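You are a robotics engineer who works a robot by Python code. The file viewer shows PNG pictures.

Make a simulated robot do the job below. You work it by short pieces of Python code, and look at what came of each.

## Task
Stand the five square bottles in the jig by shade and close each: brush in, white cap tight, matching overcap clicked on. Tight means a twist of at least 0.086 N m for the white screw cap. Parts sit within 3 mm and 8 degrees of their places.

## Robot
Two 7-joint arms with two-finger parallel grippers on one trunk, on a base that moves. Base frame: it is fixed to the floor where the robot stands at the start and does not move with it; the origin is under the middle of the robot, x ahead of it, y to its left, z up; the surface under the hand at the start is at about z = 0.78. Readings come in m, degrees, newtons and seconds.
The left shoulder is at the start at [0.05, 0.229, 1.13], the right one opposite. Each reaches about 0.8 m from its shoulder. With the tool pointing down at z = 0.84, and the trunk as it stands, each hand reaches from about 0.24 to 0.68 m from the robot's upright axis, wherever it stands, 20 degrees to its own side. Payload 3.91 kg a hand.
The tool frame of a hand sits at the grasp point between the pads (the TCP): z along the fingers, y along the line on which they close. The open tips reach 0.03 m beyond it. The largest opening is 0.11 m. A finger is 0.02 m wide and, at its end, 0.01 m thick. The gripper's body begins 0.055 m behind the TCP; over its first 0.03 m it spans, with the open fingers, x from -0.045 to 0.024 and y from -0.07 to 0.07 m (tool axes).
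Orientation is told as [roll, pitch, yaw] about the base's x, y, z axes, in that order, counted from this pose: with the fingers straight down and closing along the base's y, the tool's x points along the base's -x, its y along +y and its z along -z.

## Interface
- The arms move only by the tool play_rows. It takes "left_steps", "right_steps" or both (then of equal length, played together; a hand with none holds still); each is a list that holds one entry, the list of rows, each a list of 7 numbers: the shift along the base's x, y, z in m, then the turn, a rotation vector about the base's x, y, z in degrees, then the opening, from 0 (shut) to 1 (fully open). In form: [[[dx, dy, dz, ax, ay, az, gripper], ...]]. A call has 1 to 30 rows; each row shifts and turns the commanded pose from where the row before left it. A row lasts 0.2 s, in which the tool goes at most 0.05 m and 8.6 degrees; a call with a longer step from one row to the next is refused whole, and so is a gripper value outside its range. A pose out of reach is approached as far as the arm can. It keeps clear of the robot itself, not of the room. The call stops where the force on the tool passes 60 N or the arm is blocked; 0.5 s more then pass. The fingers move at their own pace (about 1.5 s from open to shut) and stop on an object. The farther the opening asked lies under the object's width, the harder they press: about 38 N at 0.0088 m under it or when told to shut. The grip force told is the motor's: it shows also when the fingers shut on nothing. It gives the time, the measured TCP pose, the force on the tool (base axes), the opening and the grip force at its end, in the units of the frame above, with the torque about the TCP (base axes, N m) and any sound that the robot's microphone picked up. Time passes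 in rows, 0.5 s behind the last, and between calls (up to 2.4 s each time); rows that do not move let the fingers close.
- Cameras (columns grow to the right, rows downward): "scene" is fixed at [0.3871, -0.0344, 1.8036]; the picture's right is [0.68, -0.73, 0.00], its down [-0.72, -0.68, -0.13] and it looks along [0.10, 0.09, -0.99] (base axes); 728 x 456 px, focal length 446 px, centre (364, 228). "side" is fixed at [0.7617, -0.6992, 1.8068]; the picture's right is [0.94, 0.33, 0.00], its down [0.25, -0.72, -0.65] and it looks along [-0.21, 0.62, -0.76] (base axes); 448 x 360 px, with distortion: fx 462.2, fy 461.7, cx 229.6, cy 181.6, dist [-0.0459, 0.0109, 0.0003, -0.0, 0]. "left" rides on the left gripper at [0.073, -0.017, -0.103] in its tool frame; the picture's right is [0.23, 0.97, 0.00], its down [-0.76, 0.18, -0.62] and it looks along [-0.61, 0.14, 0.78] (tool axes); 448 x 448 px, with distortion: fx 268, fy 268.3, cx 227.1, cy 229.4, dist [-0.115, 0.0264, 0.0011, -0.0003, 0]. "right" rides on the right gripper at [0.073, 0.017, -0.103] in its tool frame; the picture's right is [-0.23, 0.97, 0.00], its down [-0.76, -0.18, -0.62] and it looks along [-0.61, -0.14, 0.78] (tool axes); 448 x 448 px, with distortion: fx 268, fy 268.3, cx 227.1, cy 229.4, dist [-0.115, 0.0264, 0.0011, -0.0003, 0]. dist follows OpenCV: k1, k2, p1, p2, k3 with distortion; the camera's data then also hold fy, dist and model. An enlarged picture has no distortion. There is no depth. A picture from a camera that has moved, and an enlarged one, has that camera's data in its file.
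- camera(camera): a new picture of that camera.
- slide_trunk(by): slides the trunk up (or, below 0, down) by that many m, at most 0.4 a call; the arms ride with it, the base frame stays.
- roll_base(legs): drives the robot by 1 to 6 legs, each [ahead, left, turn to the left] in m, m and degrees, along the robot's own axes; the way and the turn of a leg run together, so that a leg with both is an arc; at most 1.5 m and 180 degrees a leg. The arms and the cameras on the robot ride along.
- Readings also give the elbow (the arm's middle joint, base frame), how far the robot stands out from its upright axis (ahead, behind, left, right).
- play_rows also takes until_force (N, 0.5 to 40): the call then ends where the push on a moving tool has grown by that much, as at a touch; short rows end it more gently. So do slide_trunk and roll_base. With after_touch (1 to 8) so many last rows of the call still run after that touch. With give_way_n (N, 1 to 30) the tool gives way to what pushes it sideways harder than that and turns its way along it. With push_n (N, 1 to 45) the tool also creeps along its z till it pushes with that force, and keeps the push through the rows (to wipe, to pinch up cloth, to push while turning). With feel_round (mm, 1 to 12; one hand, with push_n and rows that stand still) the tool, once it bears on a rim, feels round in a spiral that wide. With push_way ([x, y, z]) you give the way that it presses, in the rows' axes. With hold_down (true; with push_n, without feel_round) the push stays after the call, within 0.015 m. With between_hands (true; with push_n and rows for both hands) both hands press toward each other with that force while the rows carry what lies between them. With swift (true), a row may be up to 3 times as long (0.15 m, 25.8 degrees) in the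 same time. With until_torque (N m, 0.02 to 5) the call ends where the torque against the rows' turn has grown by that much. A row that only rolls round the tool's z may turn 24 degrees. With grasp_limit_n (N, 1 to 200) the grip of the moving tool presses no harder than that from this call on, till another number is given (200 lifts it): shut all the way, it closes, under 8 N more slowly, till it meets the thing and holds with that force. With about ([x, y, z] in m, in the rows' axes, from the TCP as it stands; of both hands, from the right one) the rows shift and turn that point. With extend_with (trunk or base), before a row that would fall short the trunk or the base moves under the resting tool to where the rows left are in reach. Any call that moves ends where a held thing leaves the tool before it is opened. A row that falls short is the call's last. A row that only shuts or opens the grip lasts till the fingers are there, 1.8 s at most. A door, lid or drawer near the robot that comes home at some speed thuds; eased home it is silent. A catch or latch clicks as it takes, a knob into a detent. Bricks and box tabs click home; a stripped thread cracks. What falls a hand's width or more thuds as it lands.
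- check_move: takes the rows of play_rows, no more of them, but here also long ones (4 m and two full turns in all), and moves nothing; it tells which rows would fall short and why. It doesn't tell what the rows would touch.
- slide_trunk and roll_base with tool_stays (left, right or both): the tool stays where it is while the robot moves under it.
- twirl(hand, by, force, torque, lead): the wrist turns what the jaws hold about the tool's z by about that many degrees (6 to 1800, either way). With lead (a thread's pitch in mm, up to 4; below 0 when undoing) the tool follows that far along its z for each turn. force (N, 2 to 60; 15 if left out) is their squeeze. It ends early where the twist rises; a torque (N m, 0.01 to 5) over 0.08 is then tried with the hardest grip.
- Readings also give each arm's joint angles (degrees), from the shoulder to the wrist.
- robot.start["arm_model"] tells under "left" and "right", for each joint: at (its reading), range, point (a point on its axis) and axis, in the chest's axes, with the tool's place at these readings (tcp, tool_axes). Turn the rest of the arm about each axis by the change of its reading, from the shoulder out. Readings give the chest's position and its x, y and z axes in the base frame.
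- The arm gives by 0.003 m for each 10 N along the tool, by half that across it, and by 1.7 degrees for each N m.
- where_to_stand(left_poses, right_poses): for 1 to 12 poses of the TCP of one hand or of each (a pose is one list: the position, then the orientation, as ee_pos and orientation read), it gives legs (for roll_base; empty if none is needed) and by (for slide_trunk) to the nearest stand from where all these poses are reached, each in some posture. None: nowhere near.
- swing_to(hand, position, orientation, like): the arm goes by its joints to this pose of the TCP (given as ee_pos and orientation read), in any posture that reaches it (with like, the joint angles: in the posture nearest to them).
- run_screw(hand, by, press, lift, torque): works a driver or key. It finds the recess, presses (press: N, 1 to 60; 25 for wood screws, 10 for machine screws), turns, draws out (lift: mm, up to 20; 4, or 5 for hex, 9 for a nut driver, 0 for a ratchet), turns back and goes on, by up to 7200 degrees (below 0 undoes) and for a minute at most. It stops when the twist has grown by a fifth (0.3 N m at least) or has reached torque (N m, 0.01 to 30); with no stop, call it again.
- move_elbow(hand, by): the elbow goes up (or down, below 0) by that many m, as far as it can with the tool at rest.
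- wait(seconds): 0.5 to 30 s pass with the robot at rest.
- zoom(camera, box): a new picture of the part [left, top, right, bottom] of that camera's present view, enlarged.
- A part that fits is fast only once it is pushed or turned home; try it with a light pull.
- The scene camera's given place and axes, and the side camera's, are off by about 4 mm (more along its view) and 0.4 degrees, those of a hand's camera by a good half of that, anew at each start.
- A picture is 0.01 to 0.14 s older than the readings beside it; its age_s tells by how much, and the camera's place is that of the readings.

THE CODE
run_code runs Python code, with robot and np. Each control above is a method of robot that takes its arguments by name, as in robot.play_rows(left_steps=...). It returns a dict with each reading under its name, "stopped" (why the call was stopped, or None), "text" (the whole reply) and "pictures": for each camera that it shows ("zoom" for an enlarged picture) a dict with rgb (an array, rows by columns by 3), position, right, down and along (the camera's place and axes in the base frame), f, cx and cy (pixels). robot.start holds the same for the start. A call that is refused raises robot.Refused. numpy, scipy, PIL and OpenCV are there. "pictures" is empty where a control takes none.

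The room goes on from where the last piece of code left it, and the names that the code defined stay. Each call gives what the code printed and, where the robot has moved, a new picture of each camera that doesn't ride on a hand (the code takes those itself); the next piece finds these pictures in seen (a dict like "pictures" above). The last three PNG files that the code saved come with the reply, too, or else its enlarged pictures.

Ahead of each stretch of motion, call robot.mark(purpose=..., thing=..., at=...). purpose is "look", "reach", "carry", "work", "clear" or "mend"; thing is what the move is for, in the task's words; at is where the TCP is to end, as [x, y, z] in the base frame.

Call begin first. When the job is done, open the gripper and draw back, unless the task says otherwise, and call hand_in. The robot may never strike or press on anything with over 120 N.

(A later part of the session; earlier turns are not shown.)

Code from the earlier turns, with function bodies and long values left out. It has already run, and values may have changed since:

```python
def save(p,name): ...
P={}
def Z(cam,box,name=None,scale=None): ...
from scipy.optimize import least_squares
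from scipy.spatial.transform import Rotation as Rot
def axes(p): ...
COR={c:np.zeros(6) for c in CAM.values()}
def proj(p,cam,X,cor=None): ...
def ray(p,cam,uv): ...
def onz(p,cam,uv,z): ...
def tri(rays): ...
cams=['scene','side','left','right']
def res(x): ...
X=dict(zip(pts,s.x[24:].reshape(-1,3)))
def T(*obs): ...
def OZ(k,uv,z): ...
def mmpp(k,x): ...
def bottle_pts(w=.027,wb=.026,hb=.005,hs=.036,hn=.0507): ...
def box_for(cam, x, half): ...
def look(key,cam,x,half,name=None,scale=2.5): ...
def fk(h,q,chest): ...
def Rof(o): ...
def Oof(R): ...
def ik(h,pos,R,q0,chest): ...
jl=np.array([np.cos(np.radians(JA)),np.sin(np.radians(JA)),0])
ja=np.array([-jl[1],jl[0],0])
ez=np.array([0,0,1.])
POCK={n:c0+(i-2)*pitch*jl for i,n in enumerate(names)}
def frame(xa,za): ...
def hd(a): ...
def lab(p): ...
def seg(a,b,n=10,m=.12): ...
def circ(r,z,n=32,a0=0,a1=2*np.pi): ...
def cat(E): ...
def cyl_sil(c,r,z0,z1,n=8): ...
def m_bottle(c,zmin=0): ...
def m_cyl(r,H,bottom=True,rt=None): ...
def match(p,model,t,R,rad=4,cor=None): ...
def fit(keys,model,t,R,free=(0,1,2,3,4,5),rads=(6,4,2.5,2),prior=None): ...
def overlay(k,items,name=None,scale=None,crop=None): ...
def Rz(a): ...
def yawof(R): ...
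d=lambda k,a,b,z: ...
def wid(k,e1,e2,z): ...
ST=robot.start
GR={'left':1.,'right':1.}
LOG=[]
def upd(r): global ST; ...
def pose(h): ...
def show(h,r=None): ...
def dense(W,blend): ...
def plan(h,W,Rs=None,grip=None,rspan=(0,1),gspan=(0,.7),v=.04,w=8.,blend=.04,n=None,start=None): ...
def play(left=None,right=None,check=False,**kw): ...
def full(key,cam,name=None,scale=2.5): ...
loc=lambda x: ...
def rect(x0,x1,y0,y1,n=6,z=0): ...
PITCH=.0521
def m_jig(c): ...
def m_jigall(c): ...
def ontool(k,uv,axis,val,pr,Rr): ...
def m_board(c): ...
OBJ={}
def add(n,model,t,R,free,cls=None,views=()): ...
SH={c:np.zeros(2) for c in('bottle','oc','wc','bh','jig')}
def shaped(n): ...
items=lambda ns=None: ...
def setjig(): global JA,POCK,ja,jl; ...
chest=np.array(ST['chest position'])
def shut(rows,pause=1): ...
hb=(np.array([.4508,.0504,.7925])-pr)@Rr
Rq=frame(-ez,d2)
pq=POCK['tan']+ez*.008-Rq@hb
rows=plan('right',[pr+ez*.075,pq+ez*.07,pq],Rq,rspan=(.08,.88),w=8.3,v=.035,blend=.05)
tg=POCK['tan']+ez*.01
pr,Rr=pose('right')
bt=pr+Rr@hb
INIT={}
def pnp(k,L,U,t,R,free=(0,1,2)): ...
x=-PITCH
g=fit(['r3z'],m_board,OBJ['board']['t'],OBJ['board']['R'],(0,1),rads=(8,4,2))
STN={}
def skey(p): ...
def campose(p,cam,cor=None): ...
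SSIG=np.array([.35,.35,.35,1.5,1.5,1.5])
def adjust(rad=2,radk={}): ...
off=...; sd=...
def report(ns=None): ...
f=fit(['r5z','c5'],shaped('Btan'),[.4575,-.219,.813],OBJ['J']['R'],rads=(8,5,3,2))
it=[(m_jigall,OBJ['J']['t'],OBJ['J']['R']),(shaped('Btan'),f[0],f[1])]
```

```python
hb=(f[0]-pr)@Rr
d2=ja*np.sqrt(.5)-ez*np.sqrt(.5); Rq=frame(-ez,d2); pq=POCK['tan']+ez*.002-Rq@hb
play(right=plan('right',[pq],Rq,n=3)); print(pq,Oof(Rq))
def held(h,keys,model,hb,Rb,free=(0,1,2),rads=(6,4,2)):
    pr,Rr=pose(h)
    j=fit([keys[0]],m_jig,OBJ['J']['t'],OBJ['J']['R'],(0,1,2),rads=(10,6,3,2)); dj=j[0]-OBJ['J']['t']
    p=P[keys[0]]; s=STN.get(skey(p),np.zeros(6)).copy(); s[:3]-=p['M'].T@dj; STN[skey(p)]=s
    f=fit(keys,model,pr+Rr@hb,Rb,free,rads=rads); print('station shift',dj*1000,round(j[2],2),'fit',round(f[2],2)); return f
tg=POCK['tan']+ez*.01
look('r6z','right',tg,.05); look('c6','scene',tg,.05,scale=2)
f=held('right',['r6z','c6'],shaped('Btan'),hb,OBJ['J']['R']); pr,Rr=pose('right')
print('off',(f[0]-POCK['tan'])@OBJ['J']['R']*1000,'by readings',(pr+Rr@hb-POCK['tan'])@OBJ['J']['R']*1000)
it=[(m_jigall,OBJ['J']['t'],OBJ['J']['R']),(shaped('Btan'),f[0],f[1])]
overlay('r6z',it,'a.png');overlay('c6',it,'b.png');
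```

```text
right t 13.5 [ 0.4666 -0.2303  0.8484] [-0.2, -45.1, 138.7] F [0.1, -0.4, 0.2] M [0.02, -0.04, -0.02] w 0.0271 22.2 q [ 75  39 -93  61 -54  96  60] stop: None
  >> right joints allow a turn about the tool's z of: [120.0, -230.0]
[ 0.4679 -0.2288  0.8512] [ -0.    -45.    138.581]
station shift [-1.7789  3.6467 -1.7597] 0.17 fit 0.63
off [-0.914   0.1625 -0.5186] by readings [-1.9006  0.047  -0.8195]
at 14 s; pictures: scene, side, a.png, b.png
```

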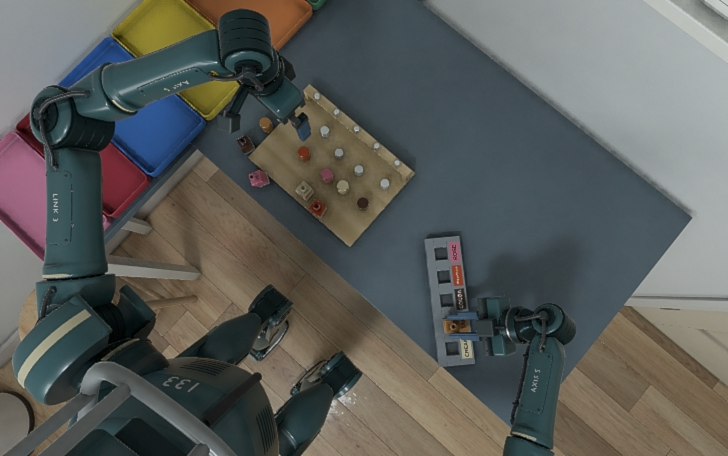

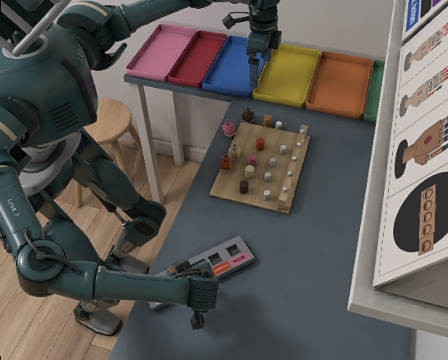

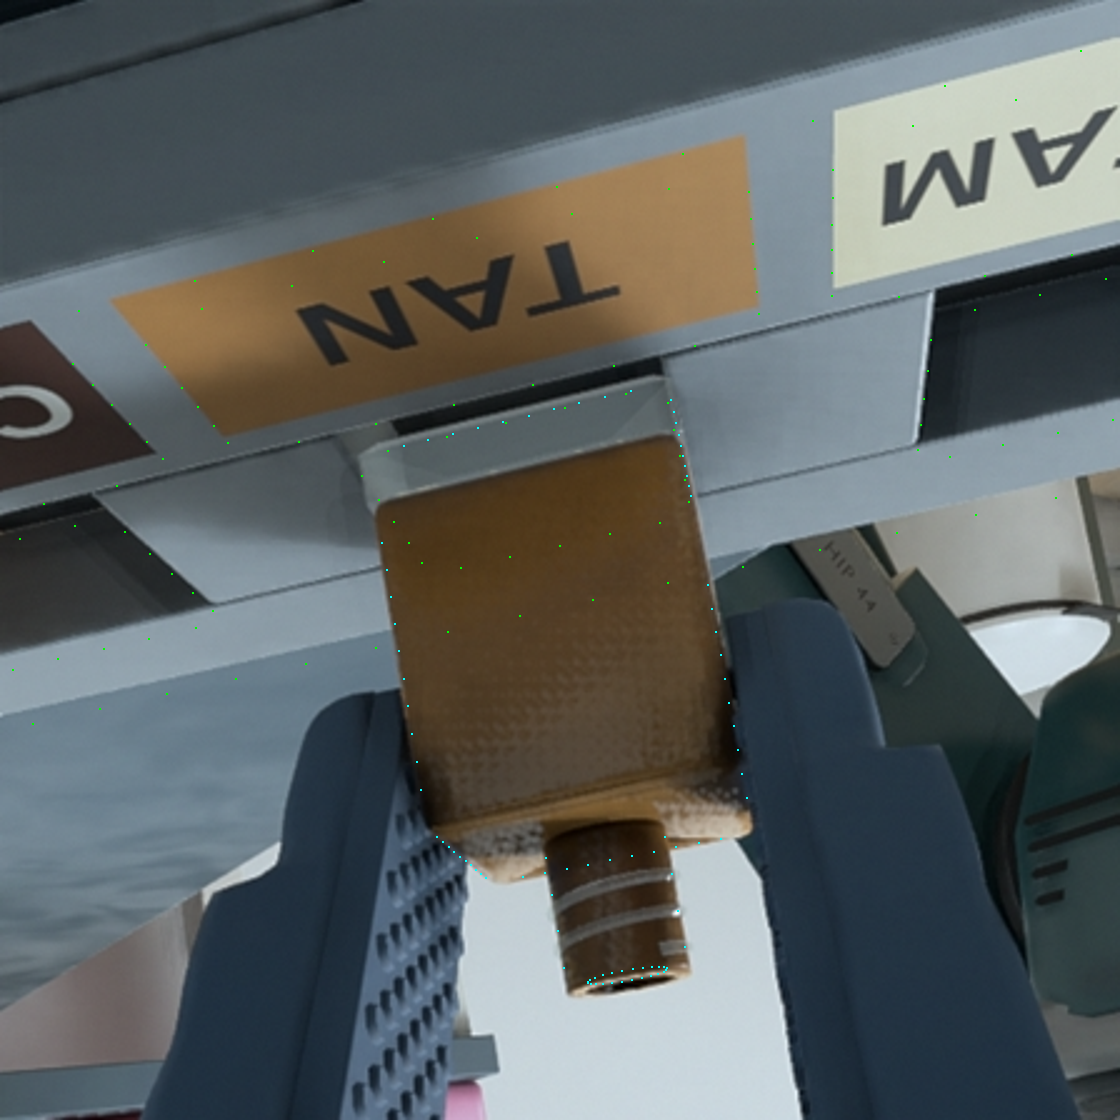

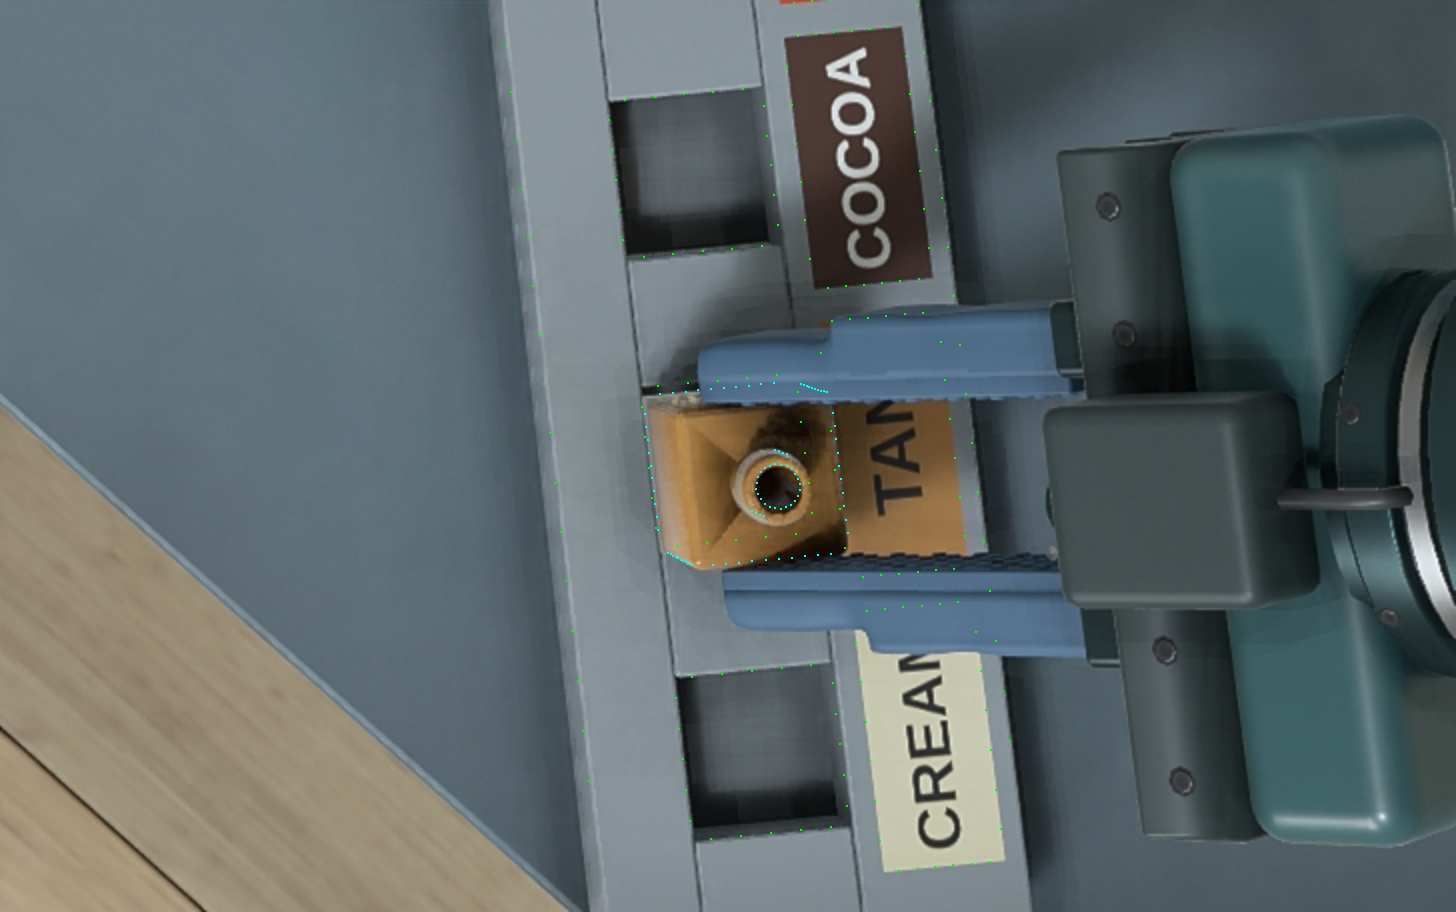

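```python
r=robot.camera(camera='right'); print(r.keys()); print(r['text']); p=r['pictures']['right']; print(p['position'],P['r6z']['position'],p['along'],P['r6z']['along'])
print(LOG[-1]['text'])
```

```text
dict_keys(['stopped', 'text', 'taken', 'pictures'])
taken
[ 0.5498 -0.3256  0.8692] [ 0.5498 -0.3256  0.8692] [-0.643   0.7565 -0.1199] [-0.643   0.7565 -0.1199]
time: 13.5
left_ee_pos: [0.5027, 0.2803, 1.0993]
left_orientation: [-0.1, 0.0, -0.1]
left_wrist_force: [-0.3, 0.1, 0.1]
left_moment: [-0.01, -0.01, 0.01]
left_gripper_width: 0.11
left_gripper_force: 0.0
left_joint angles: [102.7, 46.7, -80.0, 83.6, -83.0, 110.0, -141.0]
left_elbow: [0.2714, 0.4389, 1.1841]
right_ee_pos: [0.4666, -0.2303, 0.8484]
right_orientation: [-0.2, -45.1, 138.7]
right_wrist_force: [0.1, -0.4, 0.2]
right_moment: [0.02, -0.04, -0.02]
right_gripper_width: 0.0271
right_gripper_force: 22.2
right_joint angles: [75.3, 39.4, -92.6, 60.9, -54.5, 96.1, 60.1]
right_elbow: [0.2953, -0.4113, 1.0688]
right joints allow a turn about the tool's z of: [120.0, -230.0]
trunk travel left (down, up): [-0.35, 0.153]
robot x, y, heading: [-0.0038, -0.0012, 0.0]
stands out: [0.619, 0.295, 0.507, 0.469]
chest position: [0.0013, 0.0002, 1.132]
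chest axes: [[1.0, 0.0, 0.0], [0.0, 1.0, 0.0001], [0.0, -0.0001, 1.0]]
at 14 s; pictures: none, as the robot has not moved
```

```python
STN.pop(skey(P['r6z']))
def rws(h,ds,g=None): return np.array([[*d_,0,0,0,GR[h] if g is None else g] for d_ in ds])
pr,Rr=pose('right')
play(right=rws('right',[jl*.0014+ez*.0005,ez*0]+[-ez*.003]*6),until_force=5)
p2,R2=pose('right'); print('moved',(p2-pr)@OBJ['J']['R']*1000)
look('r7z','right',tg,.05,'a.png'); look('c7','scene',tg,.05,'b.png',scale=2);
```

```text
right t 15.0 [ 0.4687 -0.2286  0.8477] [0.1, -45.1, 138.5] F [-0.5, -1.9, -0.9] M [-0.06, 0.08, 0.02] w 0.0271 22.6 q [ 75  39 -93  60 -55  96  60] stop: stopped in row 5 (right hand): the force on the tool changed by as much as was asked; the commanded pose now lies on the row's line, as far along as the tool got
  >> right joints allow a turn about the tool's z of: [120.0, -230.0] | stopped in row 5 (right hand): the force on the tool changed by as much as was asked; the commanded pose now lies on the row's line, as far along as the tool got
moved [ 2.6641 -0.4501 -0.7   ]
at 15 s; pictures: scene, side, a.png, b.png
```

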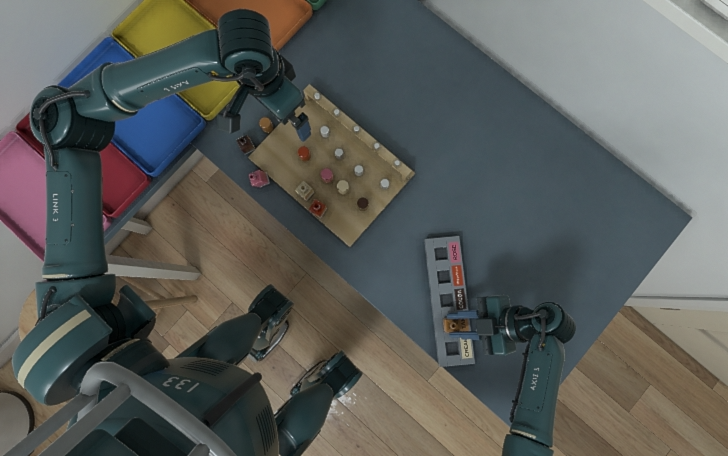

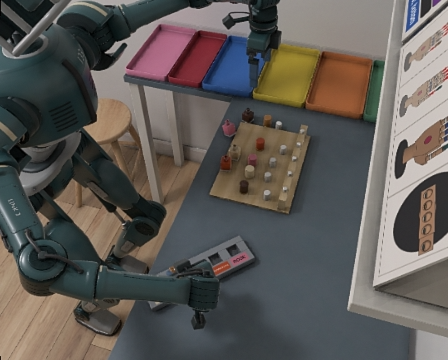

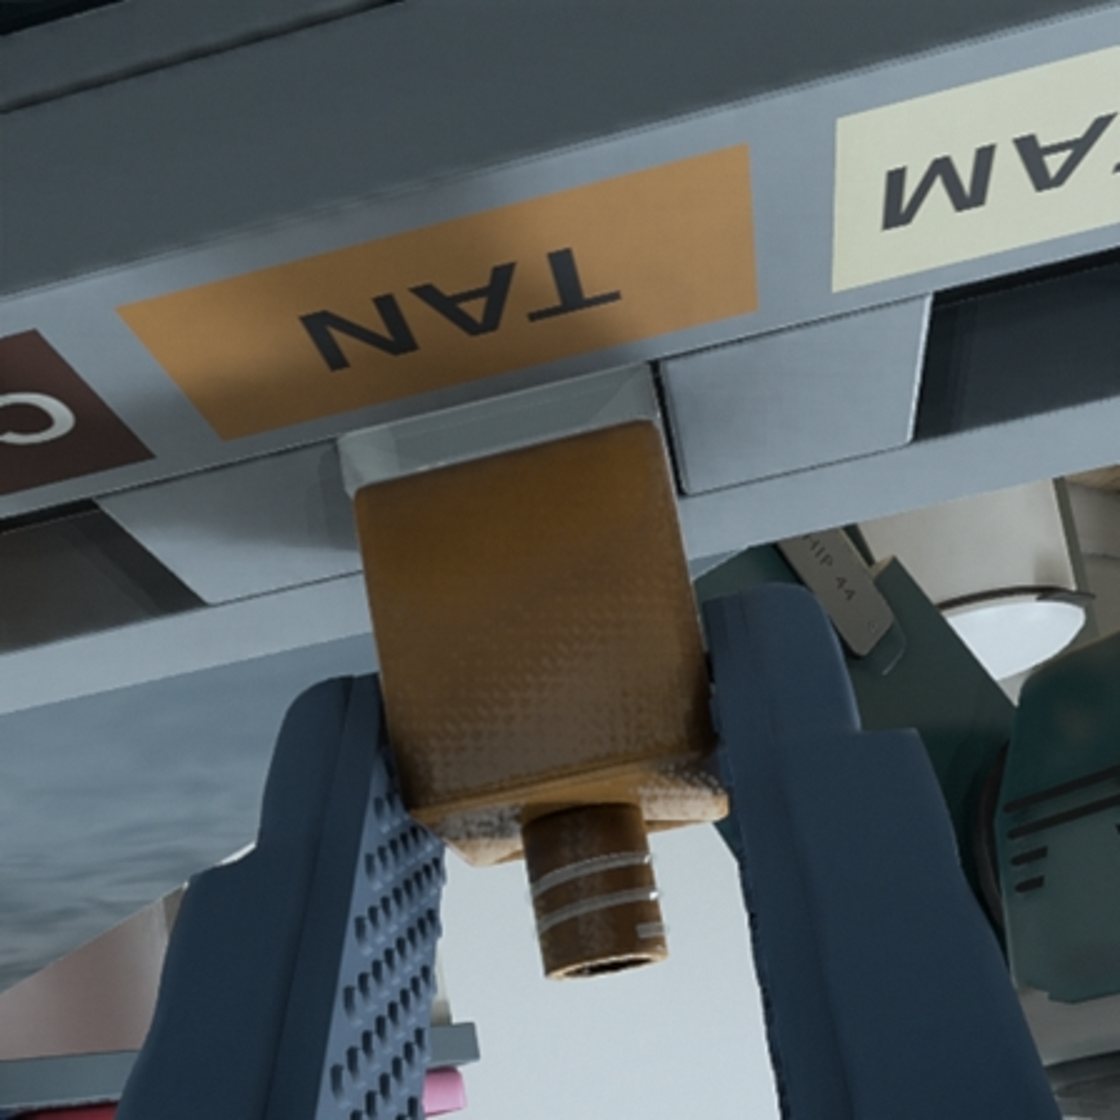

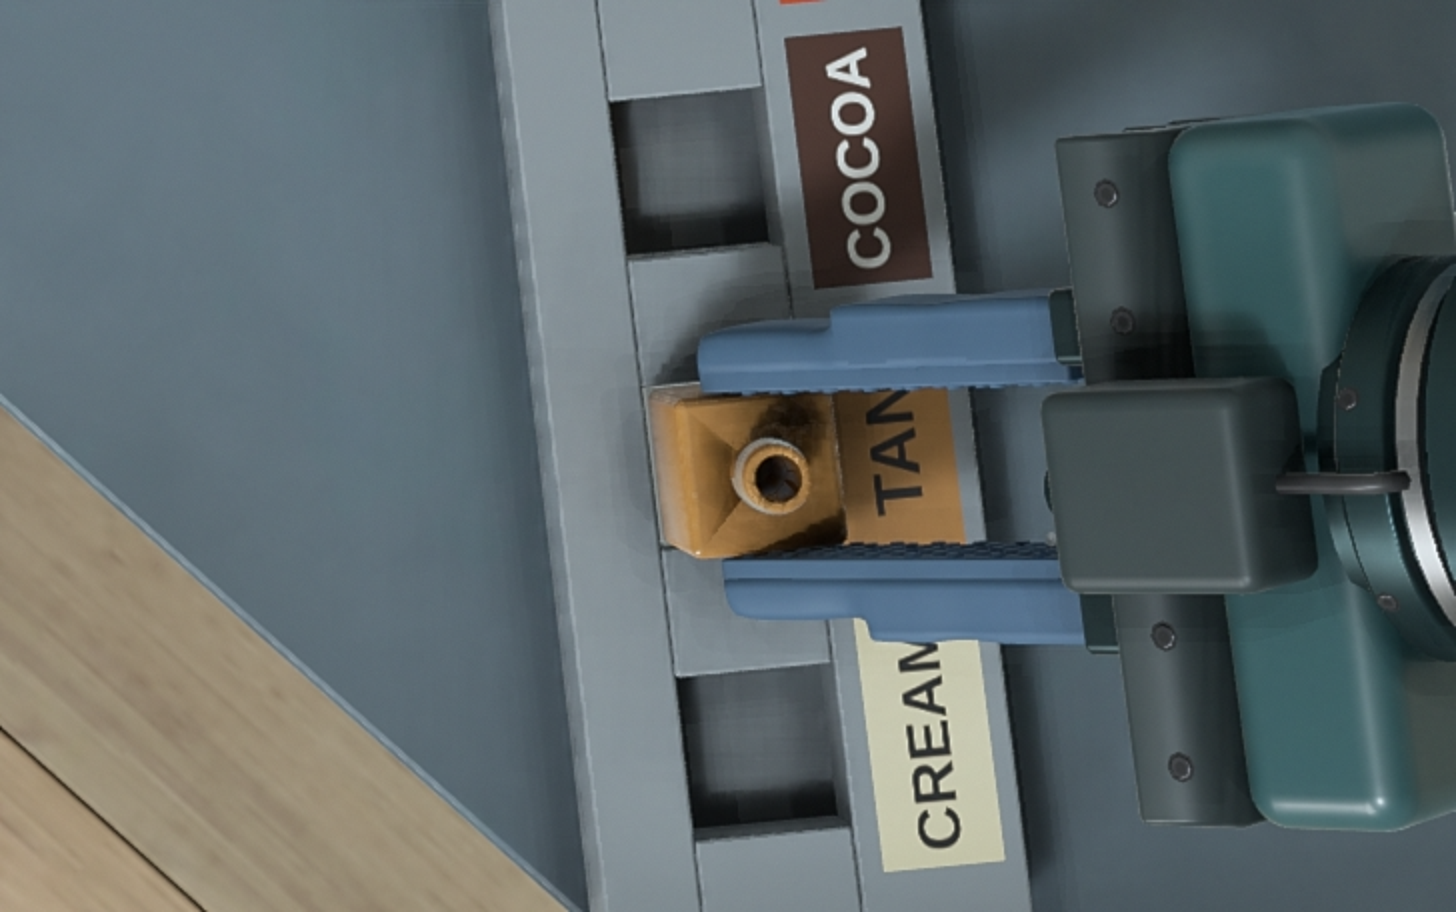

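```python
pr,Rr=pose('right')
r=play(right=rws('right',[ez*0]*3),push_n=8,feel_round=2,push_way=[0,0,-1])
p2,R2=pose('right'); print('moved',(p2-pr)@OBJ['J']['R']*1000)
look('r8z','right',tg,.05,'a.png'); look('c8','scene',tg,.05,'b.png',scale=2);
```

```text
right t 32.5 [ 0.4686 -0.2287  0.8352] [0.6, -45.3, 139.9] F [-4.7, -8.0, 7.3] M [-0.19, 0.26, 0.01] w 0.0271 21.8 q [ 74  37 -92  56 -56  98  57] stop: None
  >> right joints allow a turn about the tool's z of: [120.0, -230.0] | the right tool went since the first touch: [0.0006, 0.0001, -0.0001]
moved [ -0.1411   0.0088 -12.5   ]
at 33 s; pictures: scene, side, a.png, b.png
```

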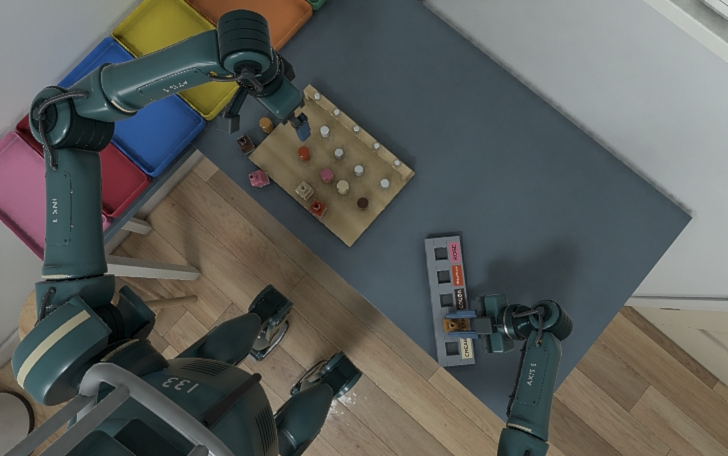

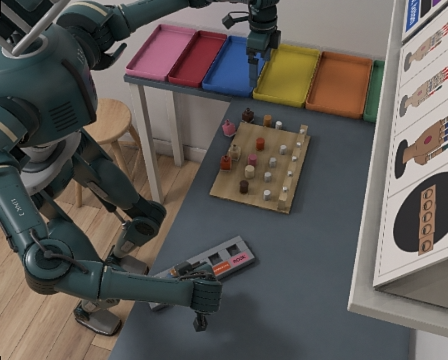

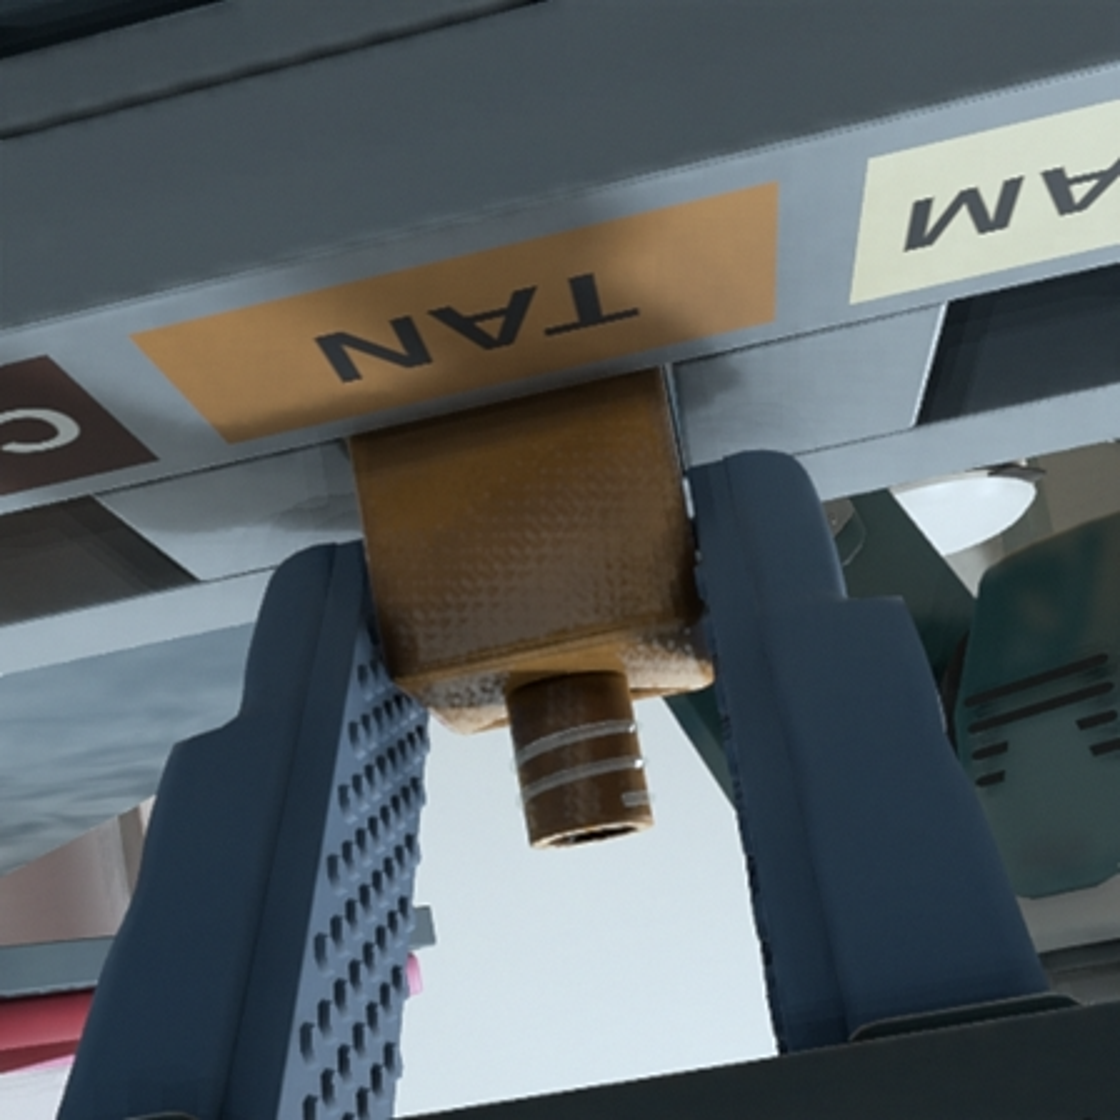

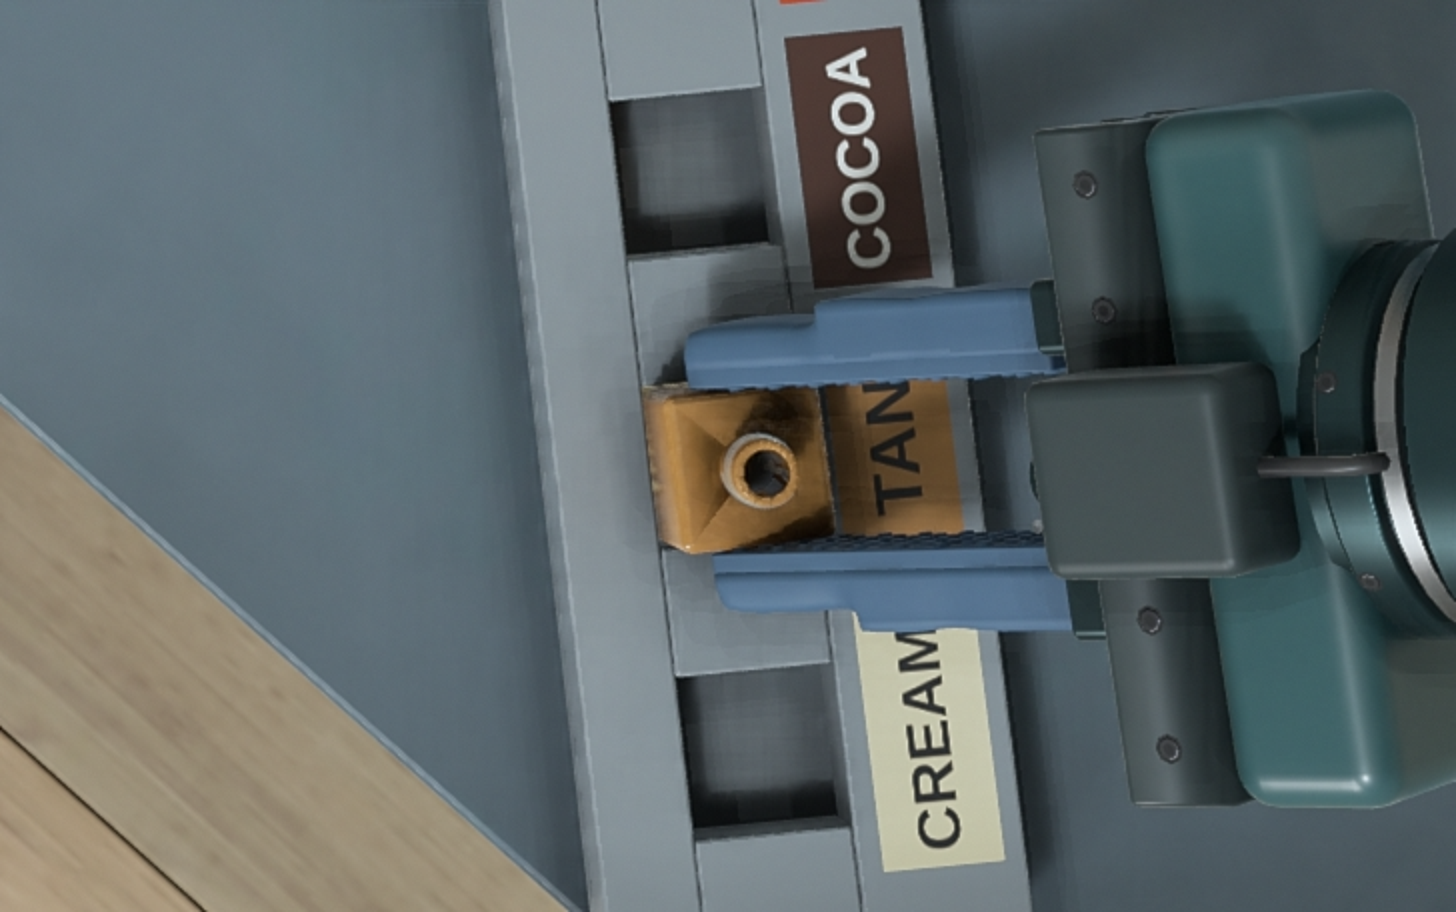

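```python
pr,Rr=pose('right'); park=np.array([.50,-.35,.985])
robot.mark(purpose='clear',thing='tan bottle',at=park.tolist())
GR['right']=.044/.11
rows=np.r_[rws('right',[-jl*.0008]),plan('right',[pr-d2*.07+ez*.01,park],v=.04)]
play(right=rows)
def ikb(pos,yaw,th,dx,dy,q0):
    Rb=Rz(th); o=np.array([dx,dy,0]); return ik('left',Rb.T@(np.array(pos)-o),Rb.T@Rof([0,0,yaw]),q0,chest)
q0=np.array([80,30,-90,70,-95,82,-100.])
for th,dx,dy in((-15,0,0),(-20,0,0),(-20,0,-.03),(-25,0,0)):
    print(th,dx,dy)
    for n,p,y in [('b1',X['b1']+[0,0,.022],48),('b5',X['b5']+[0,0,.022],48),('cocoa',[.434,.403,.83],72),('rose',[.39,.326,.83],60),('cream p',POCK['cream']+ez*.035,48),('cream p hi',POCK['cream']+ez*.13,48),('rose p',POCK['rose']+ez*.06,48)]:
        q,e=ikb(p,y,th,dx,dy,q0); print('  ',n,q.round(0),round(e,2))
look('s9','side',POCK['cocoa'],.14,'a.png');
```

```text
right t 35.9 [ 0.5007 -0.3499  0.9813] [-1.1, -45.2, 140.2] F [-0.1, 0.0, 0.2] M [0.05, 0.02, -0.01] w 0.0434 0.1 q [  98   37 -122   38  -36  115   41] stop: None
  >> right joints allow a turn about the tool's z of: [130.0, -210.0]
-15 0 0
   b1 [ 81.  35. -89.  63. -95.  83. -89.] 0.0
   b5 [  79.   61.  -88.   63.  -91.   81. -115.] 0.0
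   cocoa [ 75.  96. -97. 107. -95.  69. -81.] 0.0
   rose [  74.   95.  -97.  123. -102.   70.  -75.] 0.0
   cream p [  78.  -16.  -92.   50. -100.   83.  -50.] 0.0
   cream p hi [ 88. -14. -88.  55. -93.  91. -48.] 0.0
   rose p [ 82.  10. -90.  59. -96.  85. -68.] 0.0
-20 0 0
   b1 [ 81.  45. -89.  70. -94.  83. -86.] 0.0
   b5 [  78.   70.  -89.   68.  -90.   80. -114.] 0.0
   cocoa [ 75. 104. -99. 109. -94.  67. -82.] 0.0
   rose [  73.  104. -100.  126. -102.   67.  -76.] 0.0
   cream p [  78.   -8.  -92.   59. -100.   84.  -45.] 0.0
   cream p hi [ 88.  -6. -88.  63. -93.  91. -43.] 0.0
   rose p [ 81.  18. -90.  67. -97.  85. -63.] 0.0
-20 0 -0.03
   b1 [ 80.  49. -89.  72. -94.  82. -88.] 0.0
   b5 [  78.   71.  -88.   64.  -89.   80. -119.] 0.0
   cocoa [ 75. 106. -99. 105. -92.  66. -88.] 0.0
   rose [  73.  107. -100.  123. -100.   66.  -82.] 0.0
   cream p [  77.   -1.  -91.   68. -101.   84.  -42.] 0.0
   cream p hi [ 88.   0. -88.  72. -93.  91. -40.] 0.0
   rose p [ 81.  24. -90.  73. -97.  84. -63.] 0.0
-25 0 0
   b1 [ 80.  53. -89.  77. -94.  82. -84.] 0.0
   b5 [  78.   79.  -90.   72.  -89.   78. -113.] 0.0
   cocoa [  75.  112. -101.  111.  -94.   64.  -84.] 0.0
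   rose [  73.  112. -102.  128. -103.   64.  -77.] 0.0
   cream p [  78.    0.  -91.   66. -101.   84.  -40.] 0.0
   cream p hi [ 88.   1. -88.  70. -93.  91. -39.] 0.0
   rose p [ 81.  27. -89.  74. -97.  84. -59.] 0.0
at 36 s; pictures: scene, side, a.png
```

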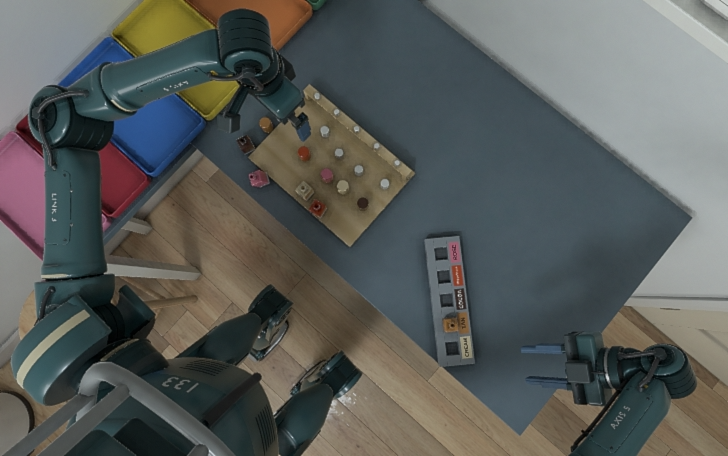

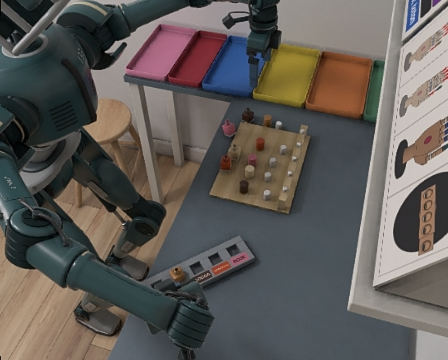

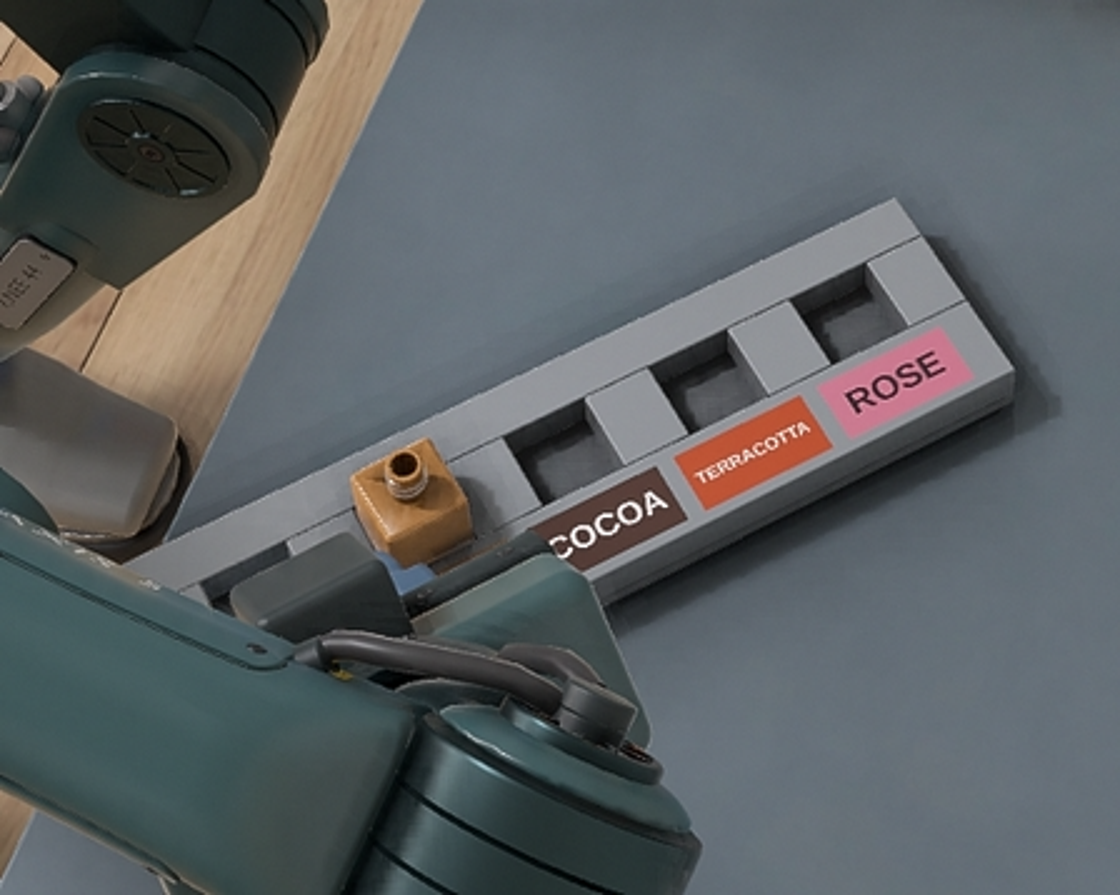

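```python
cb=OBJ['Bcream']['t']; print(cb,OBJ['Bterra']['t'],OBJ['Bcocoa']['t'],OBJ['Brose']['t'])
robot.mark(purpose='reach',thing='cream bottle',at=[float(cb[0]),float(cb[1]),float(cb[2])+.049])
r=upd(robot.roll_base(legs=[[0,0,-20]])); show('left'); show('right'); print(r['robot x, y, heading'],r['chest position'])
hv=cb+ez*(.049+.04)
rows=plan('left',[hv+ez*.07,hv],Rof([0,0,91.6]),.046,rspan=(0,.9)); print(len(rows),play(rows,check=True))
```

```text
[0.4505 0.2217 0.7895] [0.4412 0.1715 0.7895] [0.4356 0.4009 0.7822] [0.4048 0.3162 0.7859]
left t 37.5 [0.569  0.0853 1.0995] [0.0, -0.1, -20.6] F [1.0, -0.4, -0.3] M [0.0, -0.01, 0.05] w 0.11 0.1 q [ 103   47  -80   84  -83  110 -141] stop: None
right t 37.5 [ 0.3443 -0.5024  0.9815] [-0.7, -45.2, 119.6] F [0.7, 0.0, 0.3] M [-0.01, 0.01, 0.0] w 0.0434 0.0 q [  98   37 -122   38  -36  115   41] stop: None
[0.0031, -0.0008, -20.7] [0.0009, 0.0007, 1.1334]
17 every row is in reach
at 37 s; pictures: scene, side
```

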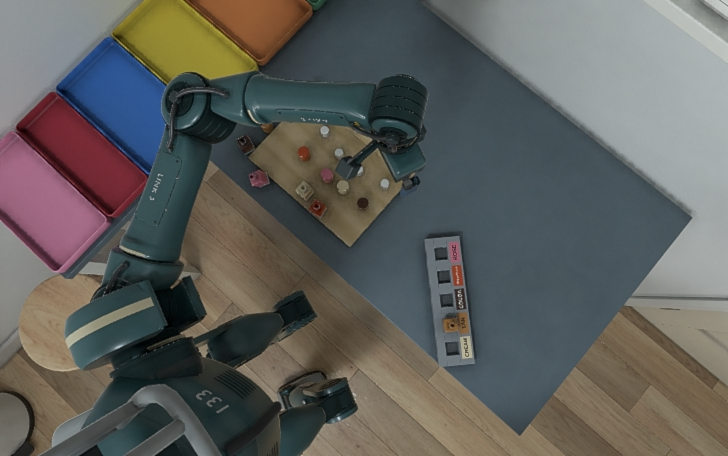

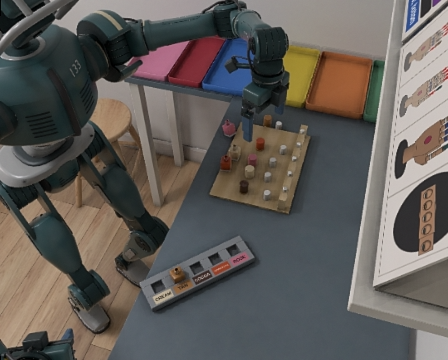

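```python
look('l1','left',[.56,.10,.80],.12); look('l1b','left',POCK['terra'],.10)
play(rows); print(hv)
full('l2','left'); look('l2z','left',cb+ez*.03,.045)
overlay('l1',items(['W1','W2','Ococoa','Ocream','H1','board']),'a.png');overlay('l2',items(),'b.png'); overlay('l2z',items(['Bcream','Bterra']),'c.png');
```

```text
left t 41.2 [0.45   0.2195 0.8805] [0.0, 0.2, 91.4] F [-0.3, -1.3, -0.3] M [0.01, 0.0, -0.02] w 0.0464 0.1 q [ 84  84 -96 122 -97  79 -29] stop: None
  >> left joints allow a turn about the tool's z of: [140.0, -200.0]
[0.4505 0.2217 0.8785]
at 41 s; pictures: scene, side, a.png, b.png, c.png
```

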